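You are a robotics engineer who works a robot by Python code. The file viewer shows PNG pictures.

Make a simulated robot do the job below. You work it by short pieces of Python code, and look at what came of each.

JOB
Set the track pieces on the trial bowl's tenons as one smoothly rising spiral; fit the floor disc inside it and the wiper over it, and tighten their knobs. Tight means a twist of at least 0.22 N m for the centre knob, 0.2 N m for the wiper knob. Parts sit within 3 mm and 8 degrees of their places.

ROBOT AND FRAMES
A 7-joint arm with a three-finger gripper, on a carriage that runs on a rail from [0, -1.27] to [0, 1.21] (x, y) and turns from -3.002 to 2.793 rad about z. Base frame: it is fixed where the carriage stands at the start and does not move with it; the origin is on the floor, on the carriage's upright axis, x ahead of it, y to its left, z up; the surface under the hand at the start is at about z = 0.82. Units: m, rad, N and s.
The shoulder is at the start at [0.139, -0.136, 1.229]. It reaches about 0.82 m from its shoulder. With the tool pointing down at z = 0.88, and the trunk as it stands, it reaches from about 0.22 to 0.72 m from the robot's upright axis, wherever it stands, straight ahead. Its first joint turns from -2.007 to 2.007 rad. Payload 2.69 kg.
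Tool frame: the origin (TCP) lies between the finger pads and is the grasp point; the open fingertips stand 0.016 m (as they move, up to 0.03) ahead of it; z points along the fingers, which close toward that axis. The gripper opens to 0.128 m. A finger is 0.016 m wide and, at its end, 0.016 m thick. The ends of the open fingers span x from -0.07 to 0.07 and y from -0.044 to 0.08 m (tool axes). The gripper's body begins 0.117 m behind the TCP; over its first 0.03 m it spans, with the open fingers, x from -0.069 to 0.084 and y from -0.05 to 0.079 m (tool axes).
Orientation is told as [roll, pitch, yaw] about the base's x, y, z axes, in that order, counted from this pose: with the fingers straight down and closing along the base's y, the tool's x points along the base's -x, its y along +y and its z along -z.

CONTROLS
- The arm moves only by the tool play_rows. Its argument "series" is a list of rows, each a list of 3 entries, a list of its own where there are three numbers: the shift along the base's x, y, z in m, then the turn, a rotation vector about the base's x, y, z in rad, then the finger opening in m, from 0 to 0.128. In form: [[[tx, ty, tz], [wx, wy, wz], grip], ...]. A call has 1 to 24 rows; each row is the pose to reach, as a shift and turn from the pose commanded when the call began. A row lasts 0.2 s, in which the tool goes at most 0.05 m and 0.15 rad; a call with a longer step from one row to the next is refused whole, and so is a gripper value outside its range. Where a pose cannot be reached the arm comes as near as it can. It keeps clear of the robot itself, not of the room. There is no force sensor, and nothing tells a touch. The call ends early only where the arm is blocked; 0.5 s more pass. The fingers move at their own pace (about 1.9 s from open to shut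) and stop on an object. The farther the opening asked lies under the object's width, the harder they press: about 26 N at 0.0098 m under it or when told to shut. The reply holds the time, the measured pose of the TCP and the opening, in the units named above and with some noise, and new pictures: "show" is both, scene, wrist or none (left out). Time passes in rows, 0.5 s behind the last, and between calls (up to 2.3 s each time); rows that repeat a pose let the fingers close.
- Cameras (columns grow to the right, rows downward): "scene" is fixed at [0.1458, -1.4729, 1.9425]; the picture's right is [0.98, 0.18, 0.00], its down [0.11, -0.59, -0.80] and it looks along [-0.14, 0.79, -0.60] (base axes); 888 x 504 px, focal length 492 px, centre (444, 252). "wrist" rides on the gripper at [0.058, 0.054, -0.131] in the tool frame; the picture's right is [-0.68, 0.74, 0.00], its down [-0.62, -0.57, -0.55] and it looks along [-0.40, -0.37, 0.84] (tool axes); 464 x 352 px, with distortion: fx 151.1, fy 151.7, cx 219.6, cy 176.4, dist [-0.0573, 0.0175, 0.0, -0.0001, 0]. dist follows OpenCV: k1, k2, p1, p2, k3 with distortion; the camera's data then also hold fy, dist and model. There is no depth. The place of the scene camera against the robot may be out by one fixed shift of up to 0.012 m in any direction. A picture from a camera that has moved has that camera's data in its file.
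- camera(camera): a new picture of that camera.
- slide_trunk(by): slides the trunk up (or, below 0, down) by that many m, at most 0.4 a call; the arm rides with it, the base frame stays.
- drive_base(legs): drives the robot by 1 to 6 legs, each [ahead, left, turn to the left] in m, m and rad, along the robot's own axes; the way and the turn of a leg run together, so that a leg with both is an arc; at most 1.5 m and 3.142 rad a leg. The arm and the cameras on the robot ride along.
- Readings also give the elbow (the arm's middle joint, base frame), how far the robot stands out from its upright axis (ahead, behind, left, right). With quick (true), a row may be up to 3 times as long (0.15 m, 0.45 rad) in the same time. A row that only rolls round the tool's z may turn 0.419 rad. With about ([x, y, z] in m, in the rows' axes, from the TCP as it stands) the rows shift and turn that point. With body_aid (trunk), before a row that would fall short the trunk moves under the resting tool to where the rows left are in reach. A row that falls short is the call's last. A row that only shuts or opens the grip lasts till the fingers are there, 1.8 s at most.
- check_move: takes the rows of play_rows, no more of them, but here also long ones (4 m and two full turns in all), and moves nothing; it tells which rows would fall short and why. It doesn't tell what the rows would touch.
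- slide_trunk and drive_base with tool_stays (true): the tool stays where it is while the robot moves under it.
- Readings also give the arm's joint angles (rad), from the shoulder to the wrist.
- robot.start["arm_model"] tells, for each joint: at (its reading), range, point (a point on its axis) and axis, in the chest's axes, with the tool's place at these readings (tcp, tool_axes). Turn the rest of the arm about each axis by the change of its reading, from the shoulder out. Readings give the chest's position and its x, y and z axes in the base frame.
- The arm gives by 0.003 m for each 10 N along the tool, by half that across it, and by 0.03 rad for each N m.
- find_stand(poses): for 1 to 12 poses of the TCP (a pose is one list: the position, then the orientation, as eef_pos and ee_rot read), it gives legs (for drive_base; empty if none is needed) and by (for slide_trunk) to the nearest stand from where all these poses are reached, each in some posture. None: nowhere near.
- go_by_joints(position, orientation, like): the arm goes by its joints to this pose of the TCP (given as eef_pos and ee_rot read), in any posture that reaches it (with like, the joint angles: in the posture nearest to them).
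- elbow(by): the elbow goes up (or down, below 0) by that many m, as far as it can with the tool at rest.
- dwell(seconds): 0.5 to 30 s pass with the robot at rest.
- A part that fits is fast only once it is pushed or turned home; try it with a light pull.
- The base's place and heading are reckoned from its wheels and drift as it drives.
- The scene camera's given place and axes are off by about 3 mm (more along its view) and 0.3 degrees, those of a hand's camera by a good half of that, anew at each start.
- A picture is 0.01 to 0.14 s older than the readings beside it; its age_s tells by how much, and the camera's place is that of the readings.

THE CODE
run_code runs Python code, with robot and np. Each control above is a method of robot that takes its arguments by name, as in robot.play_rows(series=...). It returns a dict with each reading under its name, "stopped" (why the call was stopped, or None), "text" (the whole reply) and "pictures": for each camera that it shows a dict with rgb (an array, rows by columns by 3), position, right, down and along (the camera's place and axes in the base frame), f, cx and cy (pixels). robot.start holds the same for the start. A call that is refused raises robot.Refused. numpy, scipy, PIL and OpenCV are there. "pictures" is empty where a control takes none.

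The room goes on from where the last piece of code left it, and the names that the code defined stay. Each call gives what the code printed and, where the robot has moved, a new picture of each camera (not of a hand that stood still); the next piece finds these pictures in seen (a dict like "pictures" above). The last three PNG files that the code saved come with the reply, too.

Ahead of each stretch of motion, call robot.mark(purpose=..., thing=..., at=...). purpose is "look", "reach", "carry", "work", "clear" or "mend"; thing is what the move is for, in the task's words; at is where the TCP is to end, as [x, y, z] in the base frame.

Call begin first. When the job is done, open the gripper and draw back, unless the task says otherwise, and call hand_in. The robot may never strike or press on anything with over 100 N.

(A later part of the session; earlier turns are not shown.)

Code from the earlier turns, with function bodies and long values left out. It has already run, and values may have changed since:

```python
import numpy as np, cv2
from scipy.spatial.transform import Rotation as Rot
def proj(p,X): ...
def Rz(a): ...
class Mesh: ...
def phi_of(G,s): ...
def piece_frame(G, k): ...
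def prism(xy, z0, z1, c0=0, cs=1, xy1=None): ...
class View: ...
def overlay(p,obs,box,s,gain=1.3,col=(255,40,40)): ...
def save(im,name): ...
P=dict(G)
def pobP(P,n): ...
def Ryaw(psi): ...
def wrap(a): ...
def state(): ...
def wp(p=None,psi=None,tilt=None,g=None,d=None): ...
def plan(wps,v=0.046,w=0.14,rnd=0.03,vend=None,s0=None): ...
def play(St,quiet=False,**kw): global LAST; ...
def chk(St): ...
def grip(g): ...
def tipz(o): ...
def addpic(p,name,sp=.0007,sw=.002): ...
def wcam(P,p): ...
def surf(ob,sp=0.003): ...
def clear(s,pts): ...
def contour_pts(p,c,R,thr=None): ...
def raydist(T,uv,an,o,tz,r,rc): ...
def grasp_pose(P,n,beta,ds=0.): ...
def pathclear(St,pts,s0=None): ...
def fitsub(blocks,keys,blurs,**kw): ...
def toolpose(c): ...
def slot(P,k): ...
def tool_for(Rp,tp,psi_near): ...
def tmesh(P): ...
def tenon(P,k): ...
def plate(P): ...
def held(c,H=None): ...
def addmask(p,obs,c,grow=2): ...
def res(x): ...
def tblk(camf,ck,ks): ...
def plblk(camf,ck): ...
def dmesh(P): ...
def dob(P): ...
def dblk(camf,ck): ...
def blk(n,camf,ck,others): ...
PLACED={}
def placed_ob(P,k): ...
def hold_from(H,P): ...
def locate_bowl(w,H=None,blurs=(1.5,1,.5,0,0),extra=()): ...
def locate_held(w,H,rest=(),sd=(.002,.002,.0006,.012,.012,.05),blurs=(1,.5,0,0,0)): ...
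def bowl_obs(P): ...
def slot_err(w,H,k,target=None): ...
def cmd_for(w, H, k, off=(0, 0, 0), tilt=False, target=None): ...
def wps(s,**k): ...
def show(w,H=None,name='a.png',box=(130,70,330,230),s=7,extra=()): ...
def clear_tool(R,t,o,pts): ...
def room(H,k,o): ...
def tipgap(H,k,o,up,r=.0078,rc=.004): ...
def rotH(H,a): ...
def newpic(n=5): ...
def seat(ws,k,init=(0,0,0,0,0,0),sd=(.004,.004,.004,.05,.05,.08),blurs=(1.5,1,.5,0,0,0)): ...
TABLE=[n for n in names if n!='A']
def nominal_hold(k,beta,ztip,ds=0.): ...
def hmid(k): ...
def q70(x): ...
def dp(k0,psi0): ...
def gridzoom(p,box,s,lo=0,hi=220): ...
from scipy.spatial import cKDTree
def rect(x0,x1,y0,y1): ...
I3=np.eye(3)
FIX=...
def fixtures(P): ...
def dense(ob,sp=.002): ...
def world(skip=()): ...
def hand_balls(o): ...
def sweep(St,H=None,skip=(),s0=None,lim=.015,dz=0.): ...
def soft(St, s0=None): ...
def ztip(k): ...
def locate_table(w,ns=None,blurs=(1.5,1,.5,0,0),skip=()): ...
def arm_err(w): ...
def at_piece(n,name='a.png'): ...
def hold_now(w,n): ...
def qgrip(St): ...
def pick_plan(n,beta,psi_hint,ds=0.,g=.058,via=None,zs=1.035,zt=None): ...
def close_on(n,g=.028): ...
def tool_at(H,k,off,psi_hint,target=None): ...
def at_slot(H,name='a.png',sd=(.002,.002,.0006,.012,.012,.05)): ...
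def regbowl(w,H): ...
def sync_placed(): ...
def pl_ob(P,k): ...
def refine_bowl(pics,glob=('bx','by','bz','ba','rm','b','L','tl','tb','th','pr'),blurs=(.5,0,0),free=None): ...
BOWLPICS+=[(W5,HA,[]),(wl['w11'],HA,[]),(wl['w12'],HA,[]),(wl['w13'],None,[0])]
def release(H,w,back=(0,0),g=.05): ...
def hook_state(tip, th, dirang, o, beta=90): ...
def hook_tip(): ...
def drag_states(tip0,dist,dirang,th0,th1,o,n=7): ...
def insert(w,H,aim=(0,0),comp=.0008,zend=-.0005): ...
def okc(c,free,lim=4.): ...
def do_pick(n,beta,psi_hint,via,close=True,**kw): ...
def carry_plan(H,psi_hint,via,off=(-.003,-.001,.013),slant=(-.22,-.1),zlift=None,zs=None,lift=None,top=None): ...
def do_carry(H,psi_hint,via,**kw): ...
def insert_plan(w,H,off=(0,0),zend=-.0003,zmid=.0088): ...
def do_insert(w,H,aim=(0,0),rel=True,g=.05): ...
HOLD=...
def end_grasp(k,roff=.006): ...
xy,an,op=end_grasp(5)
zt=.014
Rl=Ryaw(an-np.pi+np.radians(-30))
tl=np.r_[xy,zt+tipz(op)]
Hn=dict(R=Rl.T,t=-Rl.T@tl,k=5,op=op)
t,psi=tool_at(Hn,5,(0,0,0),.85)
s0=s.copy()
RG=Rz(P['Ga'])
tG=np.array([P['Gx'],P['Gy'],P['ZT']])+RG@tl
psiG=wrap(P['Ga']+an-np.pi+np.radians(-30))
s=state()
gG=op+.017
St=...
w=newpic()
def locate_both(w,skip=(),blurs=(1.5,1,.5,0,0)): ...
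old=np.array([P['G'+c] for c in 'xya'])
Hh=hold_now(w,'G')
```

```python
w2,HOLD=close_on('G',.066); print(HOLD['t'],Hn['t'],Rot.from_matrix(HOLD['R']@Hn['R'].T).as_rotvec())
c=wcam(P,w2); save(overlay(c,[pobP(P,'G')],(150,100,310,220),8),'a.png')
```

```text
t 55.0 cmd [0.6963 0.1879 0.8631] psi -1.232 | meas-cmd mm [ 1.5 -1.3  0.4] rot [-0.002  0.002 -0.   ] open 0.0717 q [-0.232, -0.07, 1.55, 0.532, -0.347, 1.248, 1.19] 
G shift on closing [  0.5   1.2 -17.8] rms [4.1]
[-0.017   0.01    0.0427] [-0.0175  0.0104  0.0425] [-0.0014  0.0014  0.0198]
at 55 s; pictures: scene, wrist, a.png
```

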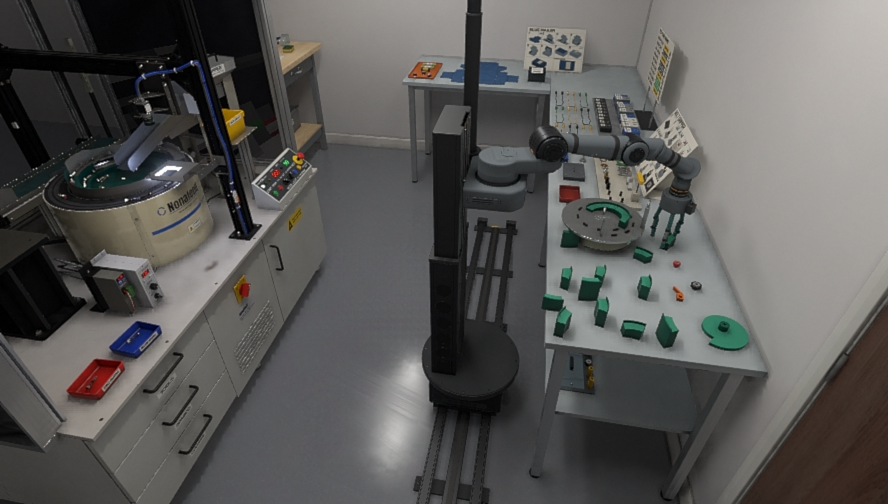

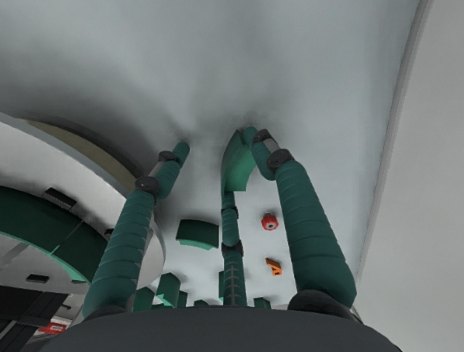

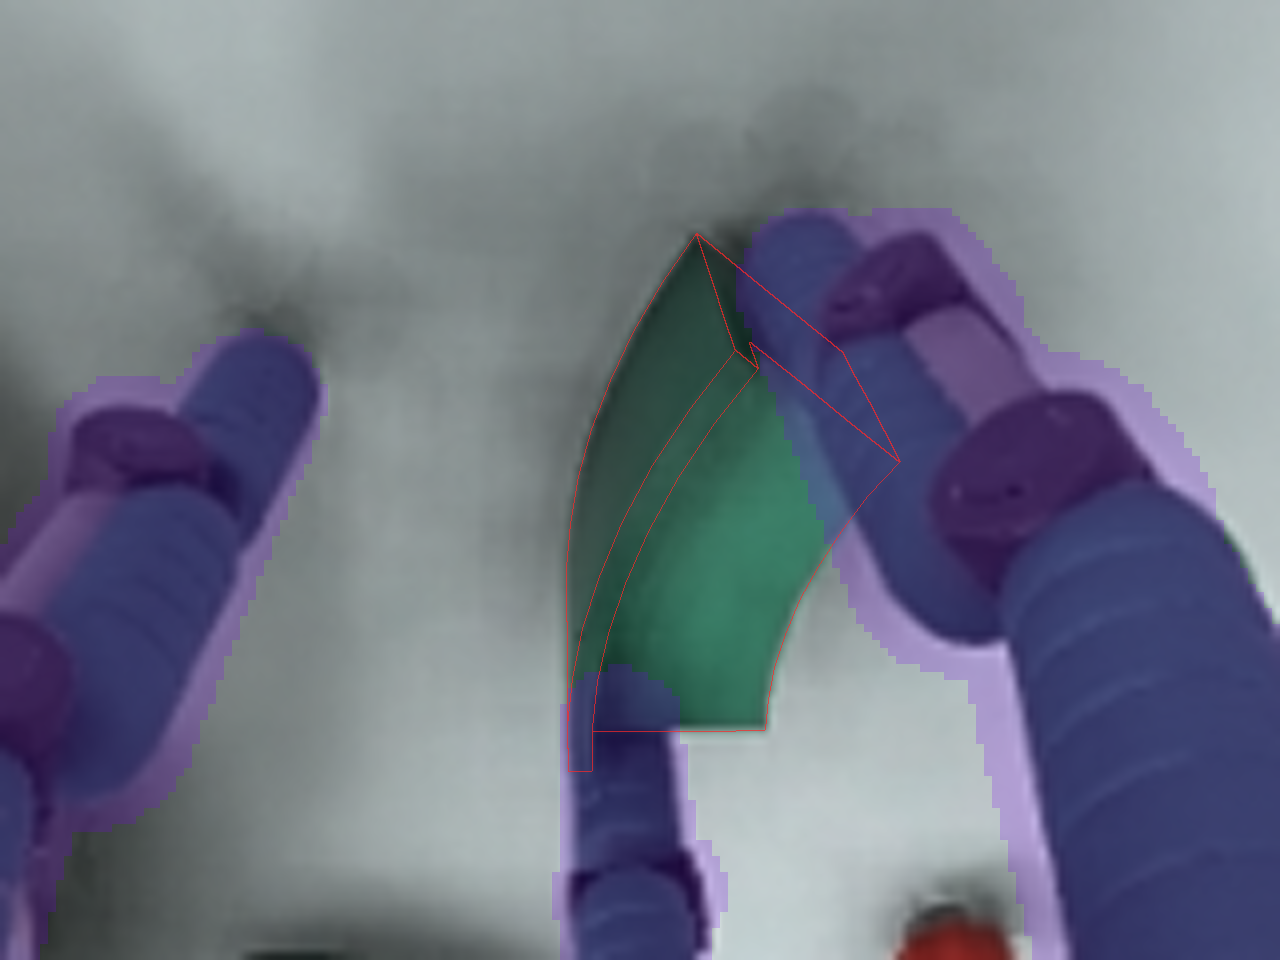

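```python
t,psi=tool_at(HOLD,5,(0,.0045,.094),.85); s=state()
St=soft(plan([wp([s[0],s[1],.96]),wp([s[0]-.02,s[1]-.015,1.085],s[3]+.45),wp([.55,.12,1.085],s[3]+(psi-s[3])*.65),wp([t[0],t[1],1.07],psi),wp(t)],rnd=.035)); print(len(St),sweep(St,HOLD),chk(St))
c=sweep(St,HOLD)
if okc(c,[],5):
    robot.mark(purpose='carry',thing='sixth track piece',at=[*map(float,tool_at(HOLD,5,(0,0,0),.85)[0])]); play(St)
    w,HOLD,e,a=at_slot(HOLD,sd=(.002,.002,.001,.03,.03,.05)); show(w,HOLD,'a.png',(110,40,350,240),6,extra=FIX)
```

```text
20 {'table': 13.9} every row is in reach
t 59.4 cmd [0.4445 0.1057 1.0356] psi 0.874 | meas-cmd mm [ 0.5 -1.8  1.2] rot [ 0.004  0.    -0.002] open 0.0717 q [0.295, -0.859, 0.387, 2.279, -0.133, 0.55, -0.456] 
bowl rms [6.8 8.6]
vision-cmd mm [ 0.2  1.2 -0.8] mrad [ 1.9 -1.9 -3.4]
in-hand change mm/mrad [-0.   0.  -0.1 -1.5 -0.5 -2.4] sd [ 0.3  0.3  0.6 14.1 13.2  6.2] rms [4.1]
piece - slot: along(-=ahead) 0.1 inward 5.9 up 93.4 mm, rot mrad [ 3.  2. -1.] | cam corr [-1.5  2.2 -1.8 -0.3  0.5 -2.3]
at 59 s; pictures: scene, wrist, a.png
```

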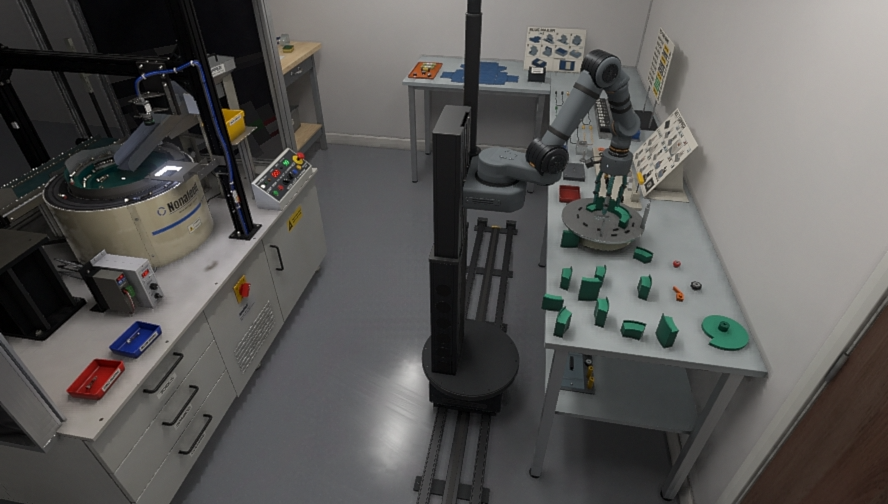

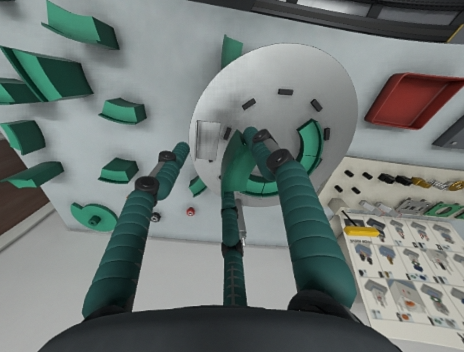

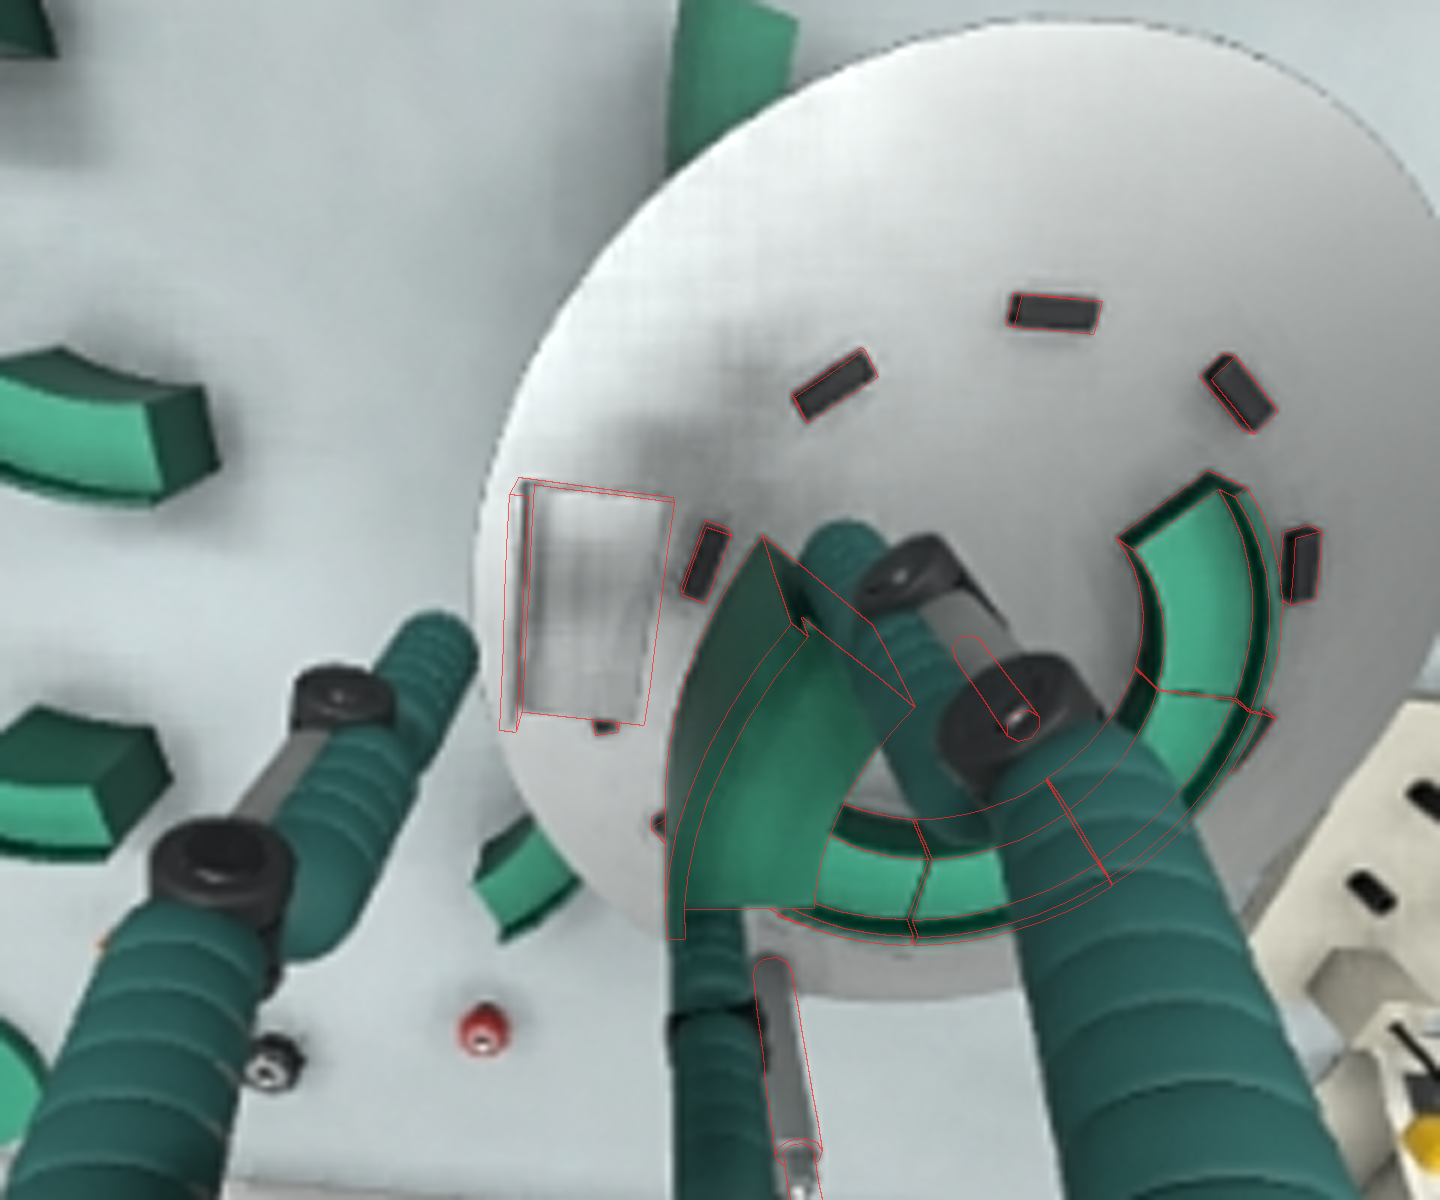

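```python
regbowl(w,HOLD)
sa=cmd_for(w,HOLD,5,(0,.004,.085)); sb=cmd_for(w,HOLD,5,(0,.0035,.026)); sc=cmd_for(w,HOLD,5,(0,.0012,.013))
St=soft(plan([wps(sa),wps(sb),wps(sc)],v=.025,rnd=.004)); print(sweep(St,HOLD,s0=St[0])); play(St)
w,HOLD,e,a=at_slot(HOLD,sd=(.001,.001,.0006,.015,.015,.03))
if np.abs(e[:2]).max()<.005 and e[2]>.009: w,HOLD,ok=do_insert(w,HOLD,aim=(-.0002,-.0002),g=.084)
show(w,None,'a.png',(110,40,350,240),6,extra=FIX)
```

```text
{'outlet': 4.9, 'held-outlet': 1.7, 'held-t5': 12.3, 'held-plate': 13.6}
t 61.0 cmd [0.4434 0.1012 0.9553] psi 0.874 | meas-cmd mm [ 1.3 -2.3  0.9] rot [ 0.003  0.    -0.003] open 0.0717 q [0.325, -0.887, 0.661, 2.304, -0.031, 0.202, -0.38] 
bowl rms [ 6.4 12.1]
vision-cmd mm [1.  1.3 0.6] mrad [-1.6 -0.6 -5.6]
in-hand change mm/mrad [ -0.2   0.5   0.1  -8.4 -12.5 -18.3] sd [ 0.3  0.3  0.5 11.2  9.5  8.6] rms [9.2]
piece - slot: along(-=ahead) 0.5 inward 1.7 up 14.2 mm, rot mrad [14.  3. 16.] | cam corr [-0.6  2.5  0.1 -3.3  0.9 -4.2]
t 62.1 cmd [0.4421 0.0995 0.9406] psi 0.858 | meas-cmd mm [ 2.  -1.8  1.5] rot [0.006 0.    0.006] open 0.0717 q [0.337, -0.897, 0.716, 2.302, 0.003, 0.141, -0.377] 
bowl rms [ 6.4 12.3]
vision-cmd mm [1.6 1.5 0.3] mrad [ 1.4 -0.4  1.8]
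in-hand change mm/mrad [ 0.3 -0.2 -0.1  6.8 11.8  4.2] sd [ 0.4  0.4  0.7 11.9  9.9 10.5] rms [6.6]
piece - slot: along(-=ahead) 0.1 inward -0.1 up -0.6 mm, rot mrad [4. 4. 3.] | cam corr [-0.6  2.1  0.3 -3.4  1.2 -3.6]
t 62.6 cmd [0.4421 0.0995 0.9406] psi 0.858 | meas-cmd mm [-0.1 -3.7  0.9] rot [ 0.001 -0.003  0.001] open 0.0843 q [0.326, -0.887, 0.714, 2.314, -0.037, 0.129, -0.328] 
seat 5: mm/mrad [  0.   -0.3  -0.4  -9.4   0.3 -13.2] sd [ 0.5  0.3  0.9  7.1 12.6 10.3] rms [6.]
seat 5: mm/mrad [-0.1 -0.2 -0.  -0.   0.  -8.1] sd [0.3 0.1 0.  0.1 0.1 8.5] rms [6.2]
at 63 s; pictures: scene, wrist, a.png
```

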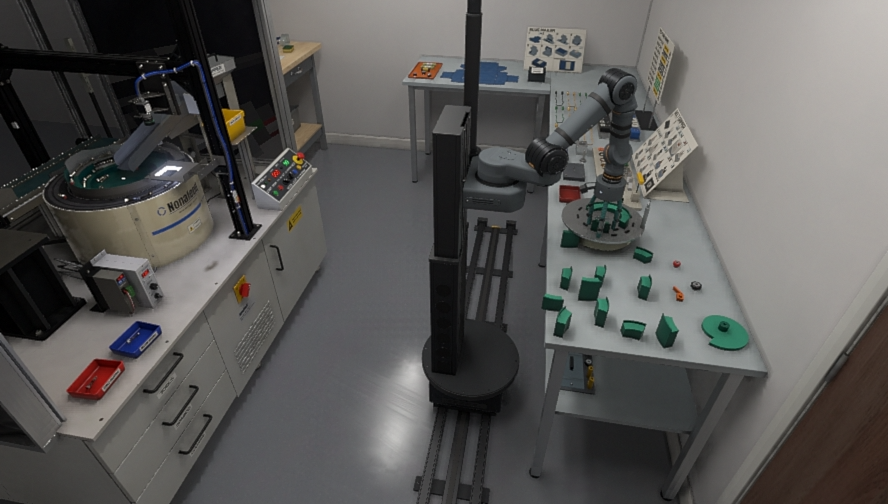

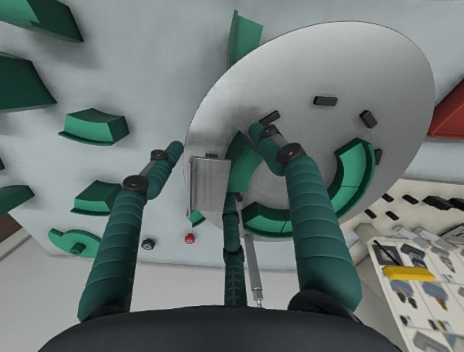

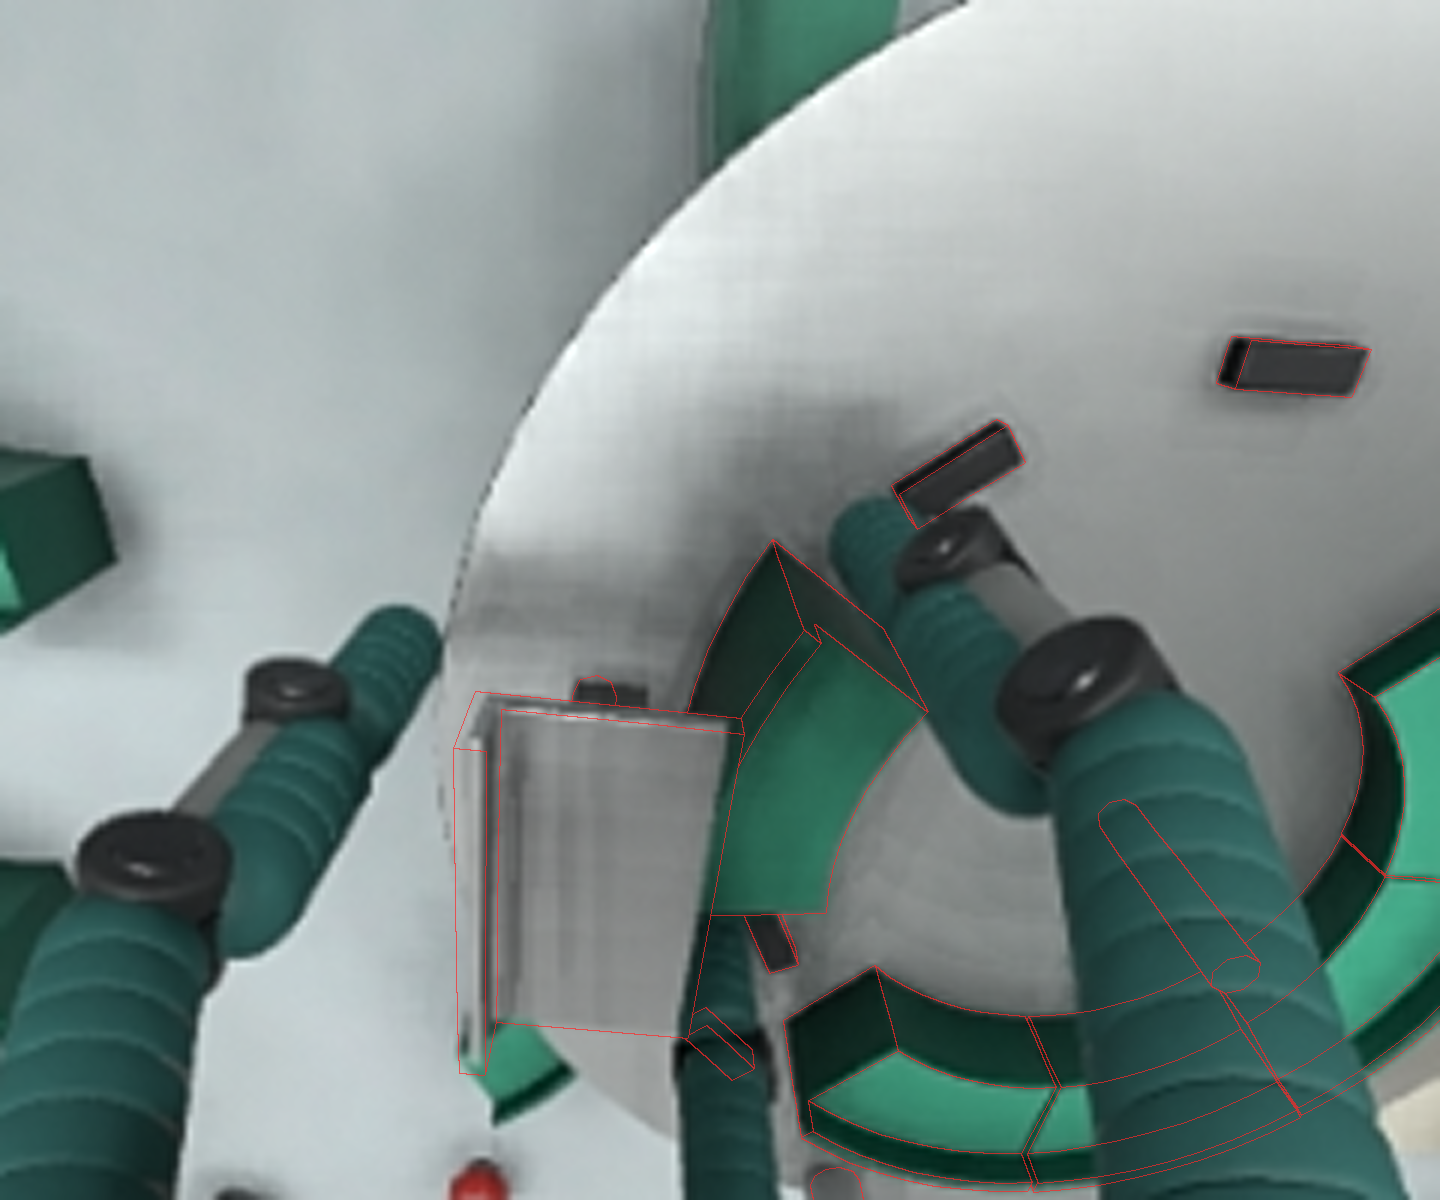

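```python
FIX[3]=(Mesh(prism(rect(-.025,.025,-.0148,.0148),.974,.978)+prism(rect(-.025,.025,-.0148,-.012),.978,.987)),Rz(.02),np.array([.4385,.0895,0]))
FIX[1]=(Mesh(prism(rect(-.002,.002,-.0075,.0075),.899,.975)),I3,np.array([.4477,.0885,0]))
def static_pick(n,beta,ds,g,dr=0,zt=None):
    k=int(P[n+'k']); xy,psi,op=grasp_pose(P,n,beta,ds); z=P['ZT']+(ztip(k) if zt is None else zt)+.0305; an=psi+np.pi-np.radians(beta)
    s=np.r_[xy+dr*np.array([np.cos(an),np.sin(an)]),z,psi,0,0,g]; s0=s.copy(); s0[2]+=.12; return sweep([s],s0=s0,lim=.012)
for beta in(-30,90):
  for ds in(0,.004,.007):
    for g in(.052,.058): print(beta,ds,g,static_pick('F',beta,ds,g))
for ds in(0,.004,.007,-.004):
    H,op=nominal_hold(4,-30,ztip(4),ds); print(ds,room(H,4,.04),room(H,4,.05))
```

```text
-30 0 0.052 {'plate': -5.9, 'F': 3.9, 'table': 9.4}
-30 0 0.058 {'plate': -7.0, 'F': 6.1, 'table': 9.6}
-30 0.004 0.052 {'plate': -1.0, 'F': 4.0, 'table': 9.4}
-30 0.004 0.058 {'plate': -3.4, 'F': 6.2, 'table': 9.6}
-30 0.007 0.052 {'plate': 3.0, 'F': 3.9, 'table': 9.4}
-30 0.007 0.058 {'plate': 0.8, 'F': 6.2, 'table': 9.6}
90 0 0.052 {'plate': -5.9, 'F': 3.9, 'table': 9.4}
90 0 0.058 {'plate': -7.0, 'F': 6.1, 'table': 9.6}
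90 0.004 0.052 {'plate': -1.0, 'F': 4.0, 'table': 9.4}
90 0.004 0.058 {'plate': -3.4, 'F': 6.2, 'table': 9.6}
90 0.007 0.052 {'plate': 3.0, 'F': 3.9, 'table': 9.4}
90 0.007 0.058 {'plate': 0.8, 'F': 6.2, 'table': 9.6}
0 {('t', 14): 3.5, ('t', 15): 3.6, ('p', 3): 6.4, ('p', 5): 5.5} {('t', 14): 2.5, ('t', 15): 2.5, ('p', 3): 6.5, ('p', 5): 7.5}
0.004 {('t', 14): 3.6, ('t', 15): 3.6, ('p', 5): 3.5} {('t', 14): 2.5, ('t', 15): 2.5, ('p', 5): 4.6}
0.007 {('t', 14): 4.2, ('t', 15): 3.5, ('p', 5): 1.6, ('f', 3): 7.2} {('t', 14): 2.5, ('t', 15): 2.6, ('p', 5): 3.2, ('f', 3): 4.4}
-0.004 {('t', 14): 3.5, ('t', 15): 3.8, ('p', 3): 2.8} {('t', 14): 2.6, ('t', 15): 2.5, ('p', 3): 4.0}
at 63 s; pictures: none, as the robot has not moved
```

```python
def search_pick(n,beta,dss,gs,dpsis,drs,zt=None):
    k=int(P[n+'k']); Wd=world(); own=cKDTree(dense(Wd.pop(n))); oth=cKDTree(np.vstack([dense(o) for o in Wd.values()])); z=P['ZT']+(ztip(k) if zt is None else zt)+.0305; out=[]
    for ds in dss:
        xy,psi,op=grasp_pose(P,n,beta,ds); an=psi+np.pi-np.radians(beta)
        for g in gs:
            C,r=hand_balls(g)
            for dp in dpsis:
                for dr in drs:
                    q=xy+dr*np.array([np.cos(an),np.sin(an)]); Cw=C@Ryaw(psi+dp).T+np.r_[q,z]; Cw=np.vstack([Cw+[0,0,h] for h in np.arange(0,.075,.006)]); rr=np.tile(r,len(Cw)//len(r))
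                    a=(own.query(Cw,distance_upper_bound=.07)[0]-rr).min(); b=(oth.query(Cw,distance_upper_bound=.07)[0]-rr).min()
                    out.append((round(min(a,b)*1000,1),round(a*1000,1),round(b*1000,1),ds,g,dp,dr,q,psi+dp))
    return sorted(out,key=lambda t:-t[0])
for ds in(.004,.006,.007):
    for t in search_pick('F',-30,[ds],[.052,.056,.06],[0,-.05,-.1,-.15,-.2],[0,.001,.002,.003])[:2]: print(t)
```

```text
(np.float64(1.6), np.float64(1.7), np.float64(1.6), 0.004, 0.06, -0.2, 0, array([0.6143, 0.0768]), np.float64(-6.123036216762759))
(np.float64(1.5), np.float64(1.5), np.float64(1.5), 0.004, 0.052, -0.1, 0, array([0.6143, 0.0768]), np.float64(-6.023036216762758))
(np.float64(2.9), np.float64(3.6), np.float64(2.9), 0.006, 0.06, -0.15, 0, array([0.6159, 0.0754]), np.float64(-6.096640567425017))
(np.float64(2.8), np.float64(2.9), np.float64(2.8), 0.006, 0.056, -0.1, 0, array([0.6159, 0.0754]), np.float64(-6.046640567425016))
(np.float64(4.1), np.float64(4.1), np.float64(4.3), 0.007, 0.06, -0.15, 0, array([0.6167, 0.0747]), np.float64(-6.1084427427561465))
(np.float64(3.5), np.float64(3.5), np.float64(5.9), 0.007, 0.06, -0.2, 0, array([0.6167, 0.0747]), np.float64(-6.158442742756146))
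at 63 s; pictures: none, as the robot has not moved
```

```python
xy,psi,op=grasp_pose(P,'F',-30,.007); psi=wrap(psi)-.03; z=P['ZT']+ztip(4)+.0305; s=state()
St=qgrip(soft(plan([wp([s[0],s[1],1.04]),wp([.56,.06,1.03],(s[3]+psi)/2,g=.052),wp([xy[0],xy[1],.98],psi),wp([*xy,.912])],rnd=.03))); c=sweep(St); print(psi,len(St),c,chk(St))
if okc(c,['p5','plate'],4.5):
    robot.mark(purpose='reach',thing='fifth track piece',at=[*map(float,xy),z]); play(St)
    w=newpic(); print(locate_both(w,skip='F')); arm_err(w); old=np.array([P['F'+c] for c in 'xya']); w['mask']=w['fm'].copy(); addmask(w,[plate(P)]+FIX,wcam(P,w),2)
    print(fitsub([blk('F',lambda P:wcam(P,w),[],TABLE)],['Fx','Fy','Fa'],(1.5,1,.5,0,0))[1],(np.array([P['F'+c] for c in 'xya'])-old)*1000)
    show(w,None,'a.png',(0,0,464,352),3,extra=[pobP(P,n) for n in TABLE]+[plate(P)])
```

```text
0.29474256442344005 10 {'p5': 4.6, 'plate': 11.8} every row is in reach
t 65.0 cmd [0.6167 0.0747 0.912 ] psi 0.295 | meas-cmd mm [ 2.4 -1.2  1.3] rot [-0.004 -0.002  0.003] open 0.0518 q [0.194, -0.447, 1.031, 1.55, -0.171, 0.651, -0.211] 
[12.1  6.8  8.4]
vision-cmd mm [1.1 0.8 0.6] mrad [-6.9  0.1  3.4]
[5.9] [-0.6605 -0.166   1.8849]
at 65 s; pictures: scene, wrist, a.png
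```

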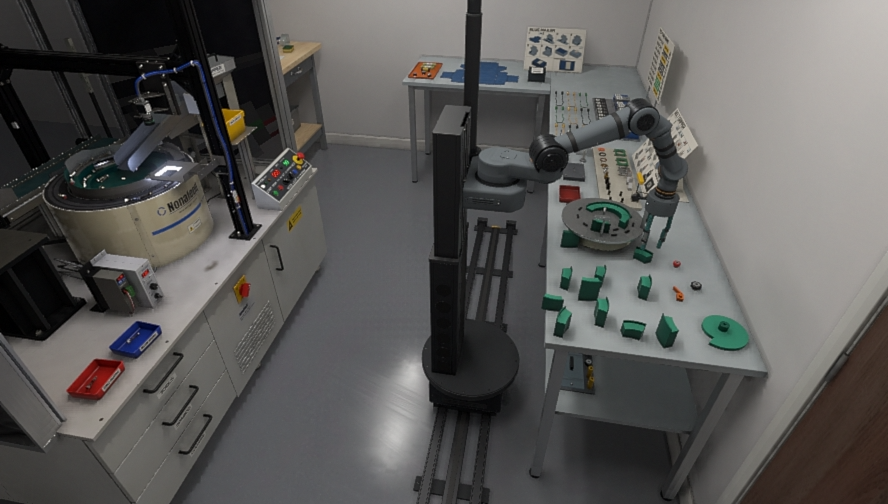

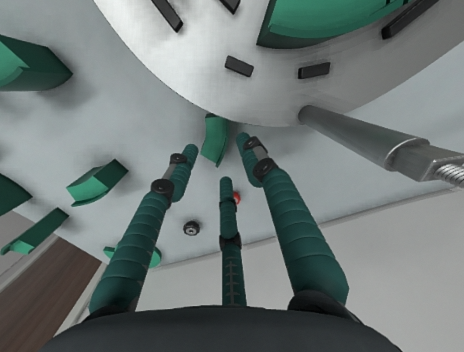

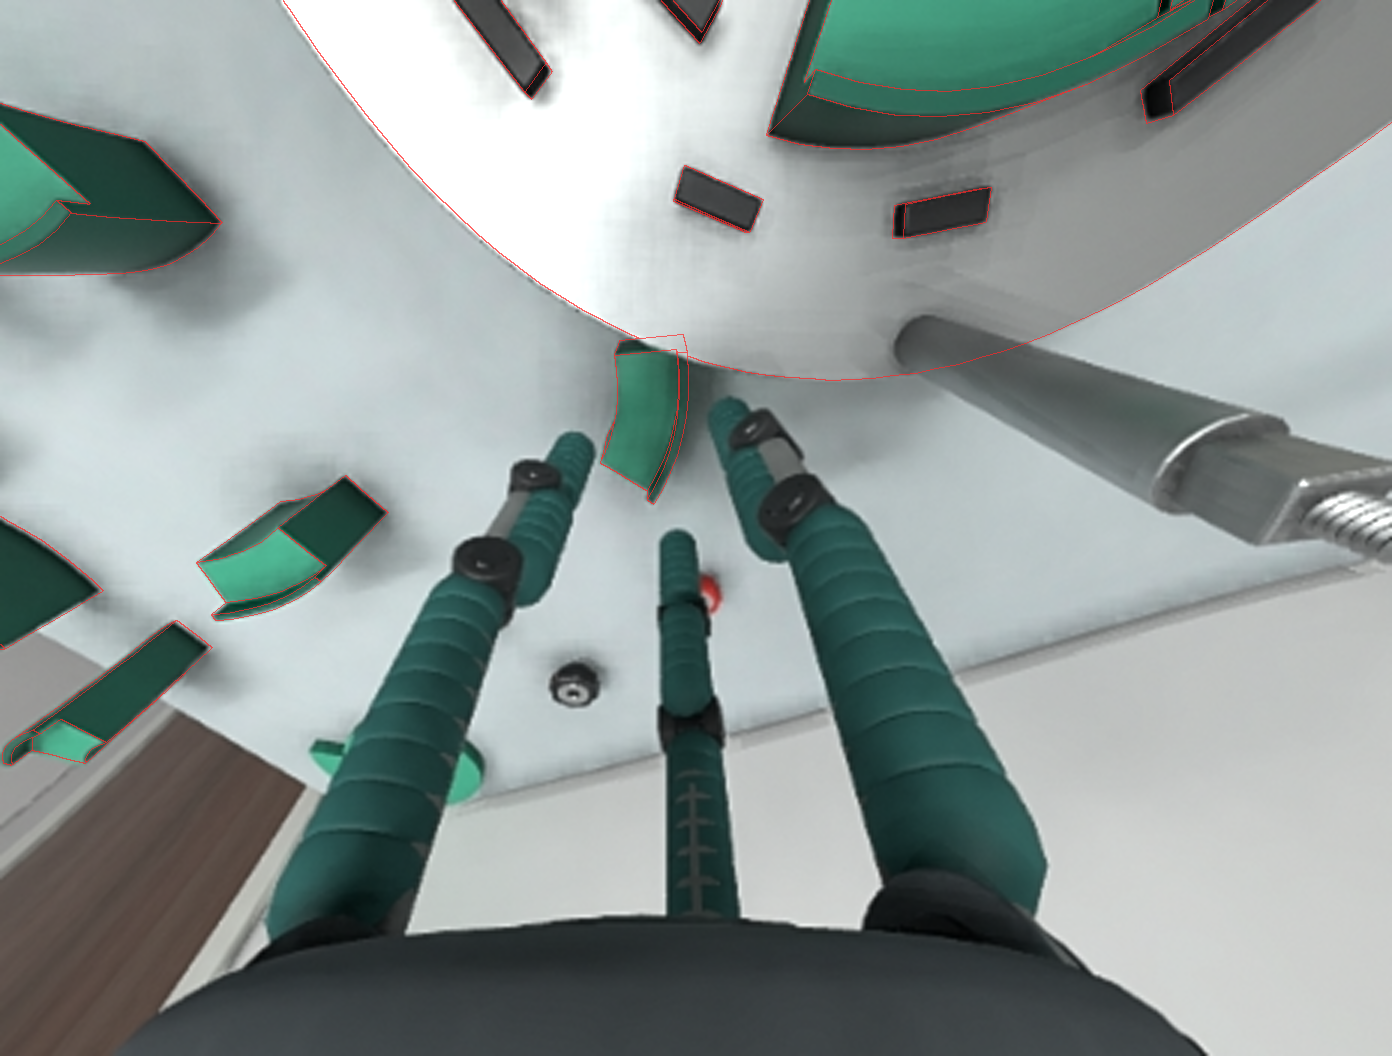

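```python
wF0=w; Rt,tt=toolpose(wcam(P,w)); err=tt-w['cmd'][:3]
xy,psi,op=grasp_pose(P,'F',-30,.007); psi=wrap(psi)-.03; s2=np.r_[xy,z,psi,0,0,.052]; s0=s2.copy(); s0[2]=.912; print(sweep([s2],s0=s0))
s2[:3]-=err; St=soft(plan([wp([s2[0],s2[1],.9],psi),wps(s2)],v=.02,rnd=.004)); play(St)
w=newpic(); print(locate_both(w,skip='F')); arm_err(w); old=np.array([P['F'+c] for c in 'xya']); w['mask']=w['fm'].copy(); addmask(w,[plate(P)]+FIX,wcam(P,w),2)
r=fitsub([blk('F',lambda P:wcam(P,w),[],TABLE)],['Fx','Fy','Fa'],(1.5,1,.5,0,0))[1]; d=(np.array([P['F'+c] for c in 'xya'])-old)*1000; print(r,d)
if np.abs(d[:2]).max()<2.5:
    grip(.028); w2=newpic(); print(locate_both(w2,skip='F')); w2['mask']=w2['fm'].copy(); addmask(w2,[plate(P)]+FIX,wcam(P,w2),2)
    print(fitsub([blk('F',lambda P:wcam(P,w2),[],TABLE)],['Fx','Fy','Fa'],(2,1.5,1,.5,0,0))[1],(np.array([P['F'+c] for c in 'xya'])-old)*1000)
    HOLD=hold_now(w2,'F'); HOLD['op']=LAST['opening']; TABLE.remove('F'); print(HOLD['t'],room(HOLD,4,.04),room(HOLD,4,.05)); show(w2,HOLD)
```

```text
{'plate': 3.2, 'F': 3.2, 'table': 9.4}
t 66.3 cmd [0.615  0.0738 0.8592] psi 0.297 | meas-cmd mm [ 1.1 -1.6 -0.5] rot [-0.004 -0.002  0.001] open 0.0518 q [0.187, -0.436, 1.178, 1.497, -0.14, 0.539, -0.182] 
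[9.9 7.8]
vision-cmd mm [-0.1  1.5 -0.3] mrad [-6.4 -3.   0. ]
[4.2] [ 0.1404 -0.0195 -2.3501]
t 67.1 cmd [0.615  0.0738 0.8592] psi 0.297 | meas-cmd mm [ 0.5 -0.8  0.8] rot [-0.004 -0.002  0.001] open 0.0403 q [0.187, -0.436, 1.178, 1.499, -0.141, 0.538, -0.182] 
[18.2  7.9]
[3.9] [ -1.0239   0.3161 -27.4656]
[0.0087 0.0033 0.0386] {('t', 14): 4.1, ('t', 15): 3.6, ('p', 5): 1.4, ('f', 3): 7.1} {('t', 14): 2.3, ('t', 15): 2.7, ('p', 5): 3.0, ('f', 3): 4.4}
at 67 s; pictures: scene, wrist, a.png
```

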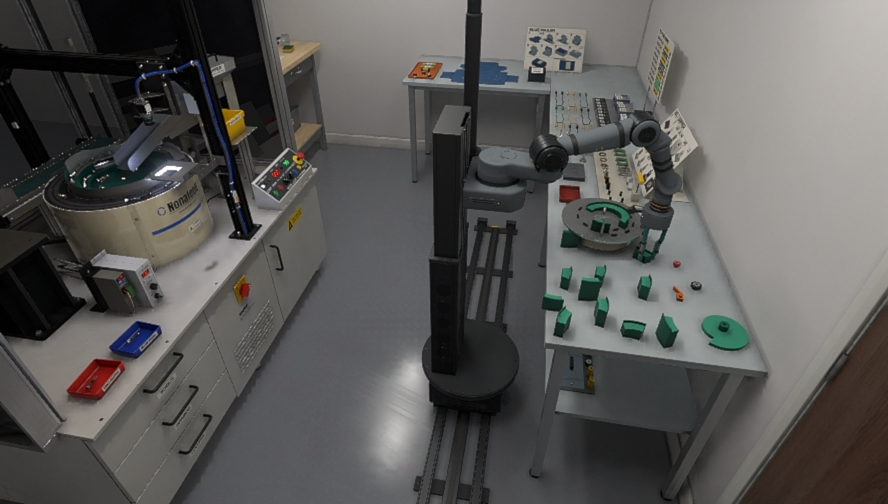

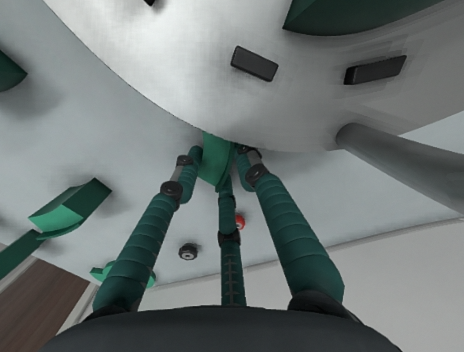

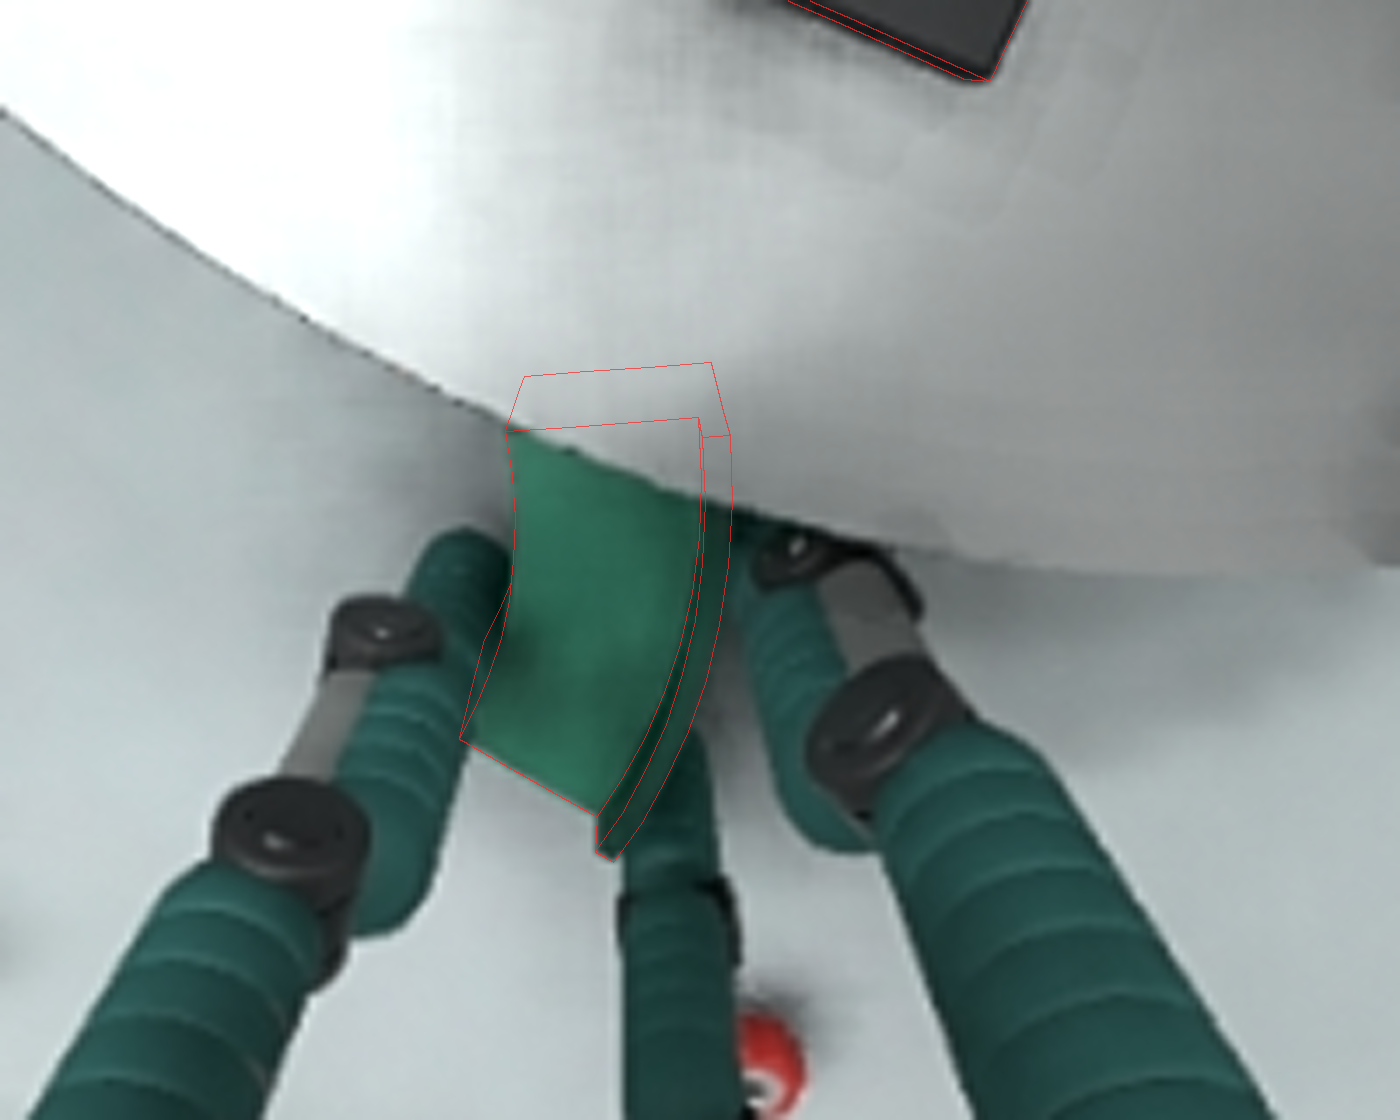

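```python
w,HOLD=do_carry(HOLD,-1.5,[((.555,.085),.75)],off=(0,-.009,.013),slant=(.04,-.1),lift=[wp(d=[.008,-.01,.12])])
```

```text
20 {'plate': 10.0, 'table': 8.7, 'held-plate': 10.0, 'held-p5': 4.1, 'held-p3': 3.9, 'outlet': 12.3, 'p5': 10.0, 'held-t4': 6.8, 'held-t14': 7.9, 'held-t15': 7.6} every row is in reach
t 71.5 cmd [0.5047 0.1162 0.9506] psi -1.627 | meas-cmd mm [-0.4 -2.1 -0.4] rot [ 0.001  0.002 -0.   ] open 0.0403 q [-0.003, -0.372, 0.724, 2.164, -0.072, 0.293, 1.927] 
bowl rms [13.4 10.3]
vision-cmd mm [-2.1  0.  -1.1] mrad [-1.7  5.4 -3.5]
in-hand change mm/mrad [ 0.1  0.   0.1 -0.8  3.3  5.3] sd [0.2 0.3 0.4 8.3 6.7 4.5] rms [13.1]
piece - slot: along(-=ahead) -1.9 inward -7.9 up 11.8 mm, rot mrad [ 1. -2. -9.] | cam corr [-0.4  2.  -1.9 -0.5  0.9 -3.3]
at 71 s; pictures: scene, wrist, a.png
```

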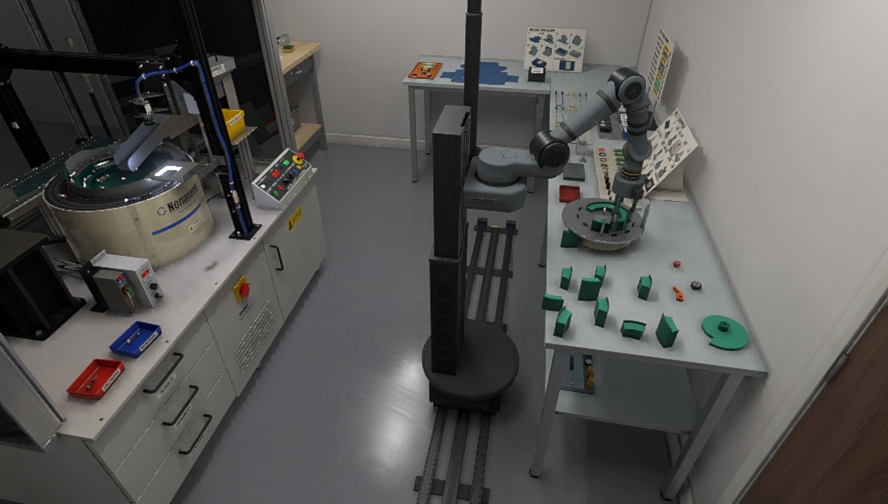

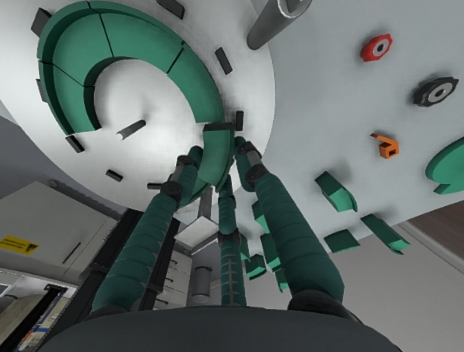

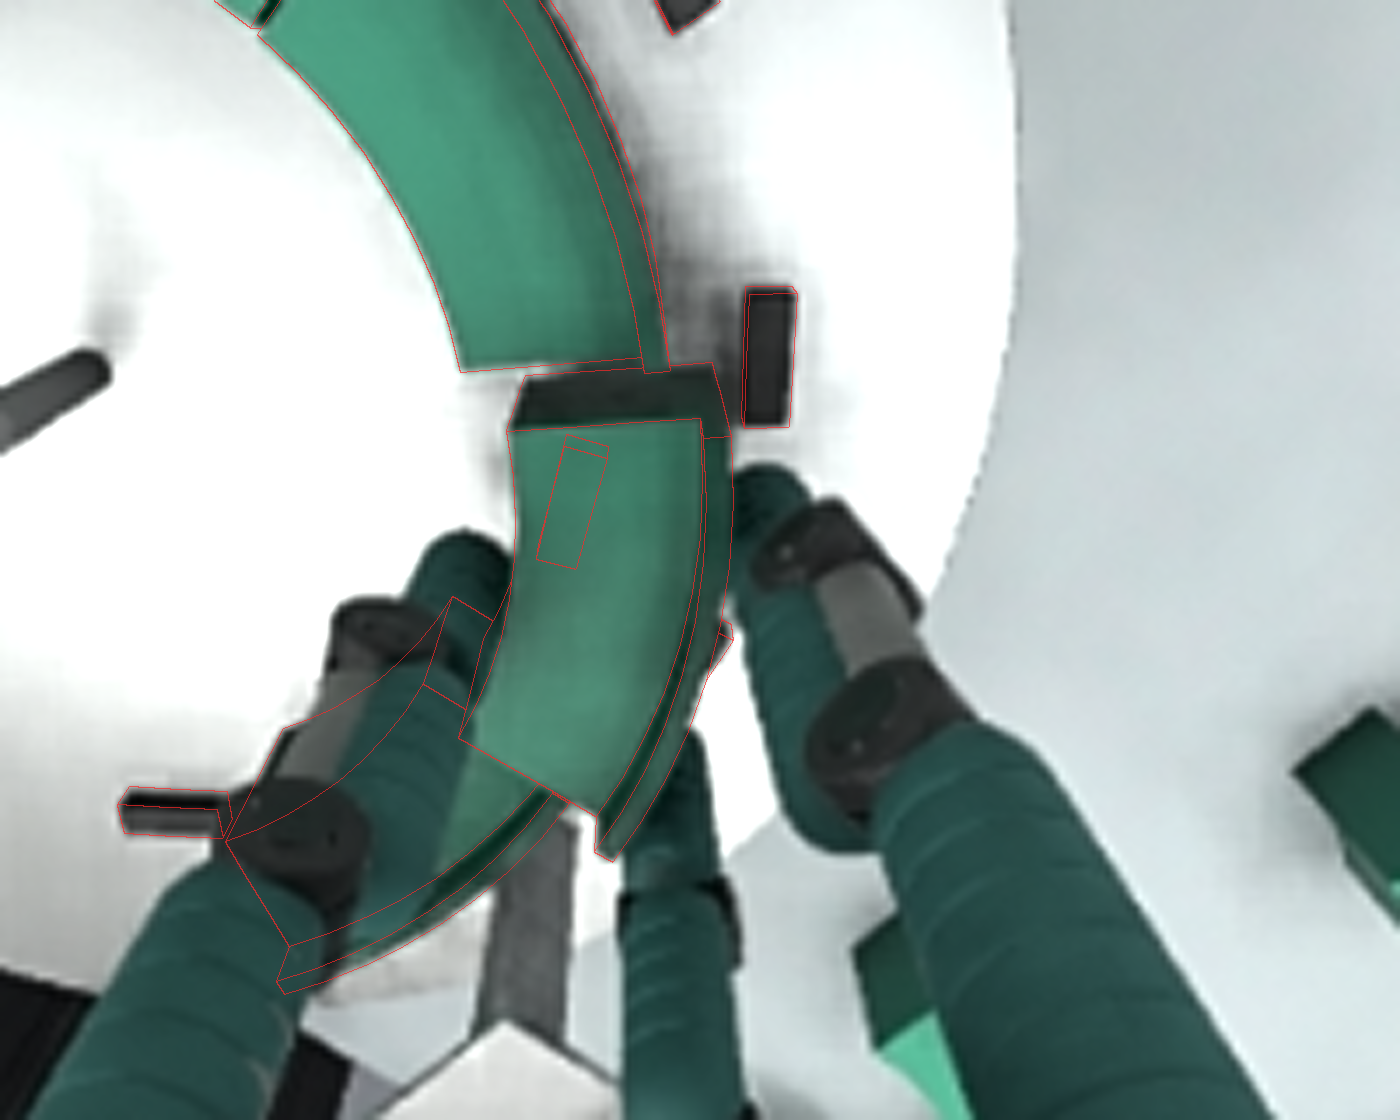

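```python
refine_bowl(BOWLPICS[-5:]+[(wF0,None,[0,1,2,3,5])],glob=())
e,a=slot_err(w,HOLD,4); al=(PLACED[3][0]+PLACED[5][0])/2
s1=cmd_for(w,HOLD,4,(al,-.004,.0108)); s2=cmd_for(w,HOLD,4,(al,-.0012,.0098)); play([s1,s1+(s2-s1)*.85,s2])
w,HOLD,e,a=at_slot(HOLD,sd=(.001,.001,.0006,.012,.012,.03))
if np.abs(e[:2]).max()<.004 and e[2]>.0075: w,HOLD,ok=do_insert(w,HOLD,aim=(al,-.0002))
```

```text
{}
{0: [-1.4, -0.2, -24.3], 1: [-0.7, -0.9, -14.0], 2: [-0.4, -0.6, 2.6], 3: [-0.4, -0.2, -7.2], 5: [-0.1, -0.2, -7.0]}
piece - slot: along(-=ahead) -1.9 inward -7.9 up 11.9 mm, rot mrad [  1.  -4. -10.] | cam corr [-0.7  1.9 -1.6 -0.2 -1.1 -4.5]
t 72.2 cmd [0.5031 0.1229 0.9485] psi -1.617 | meas-cmd mm [ 0.8 -2.2  0.2] rot [ 0.001  0.001 -0.002] open 0.0403 q [-0.016, -0.375, 0.733, 2.155, -0.072, 0.295, 1.934] 
bowl rms [8.7 9. ]
vision-cmd mm [-0.8  0.1 -0.9] mrad [-1.6  3.4 -5.7]
in-hand change mm/mrad [ 0.1  0.2 -0.3 -2.8 -0.5  1.2] sd [0.3 0.3 0.4 9.  8.5 6.3] rms [9.6]
piece - slot: along(-=ahead) 1.2 inward -1.8 up 10.2 mm, rot mrad [-1. -6. -2.] | cam corr [-1.5  0.3 -0.3 -0.3  1.1 -4.3]
t 73.3 cmd [0.5011 0.1236 0.9378] psi -1.615 | meas-cmd mm [ 1.6 -1.8  0.6] rot [-0.001  0.001 -0.006] open 0.0403 q [-0.021, -0.375, 0.764, 2.155, -0.066, 0.258, 1.953] 
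bowl rms [ 8.8 10.1]
vision-cmd mm [-0.3  0.8 -0.1] mrad [-2.2  4.5 -9.6]
in-hand change mm/mrad [ 0.  -0.1  0.1 -2.6  5.3 -3.2] sd [ 0.5  0.4  0.6 11.9 12.2  9.5] rms [9.]
piece - slot: along(-=ahead) 0.4 inward 0.2 up 0.3 mm, rot mrad [ 2. -9. -1.] | cam corr [ 0.1  1.3 -0.4  0.   0.  -4.6]
t 73.9 cmd [0.5011 0.1236 0.9378] psi -1.615 | meas-cmd mm [-0.6 -1.4  0.2] rot [-0.001  0.     0.004] open 0.0505 q [-0.021, -0.377, 0.764, 2.161, -0.07, 0.253, 1.951] 
seat 4: mm/mrad [-0.4 -0.2 -1.1  1.1 -1.4  1.1] sd [ 0.4  0.2  0.5  6.5 10.9  5.9] rms [9.]
seat 4: mm/mrad [ 0.1 -0.1 -0.  -0.  -0.   4.7] sd [0.2 0.1 0.  0.1 0.1 4.7] rms [9.4]
at 74 s; pictures: scene, wrist, a.png
```

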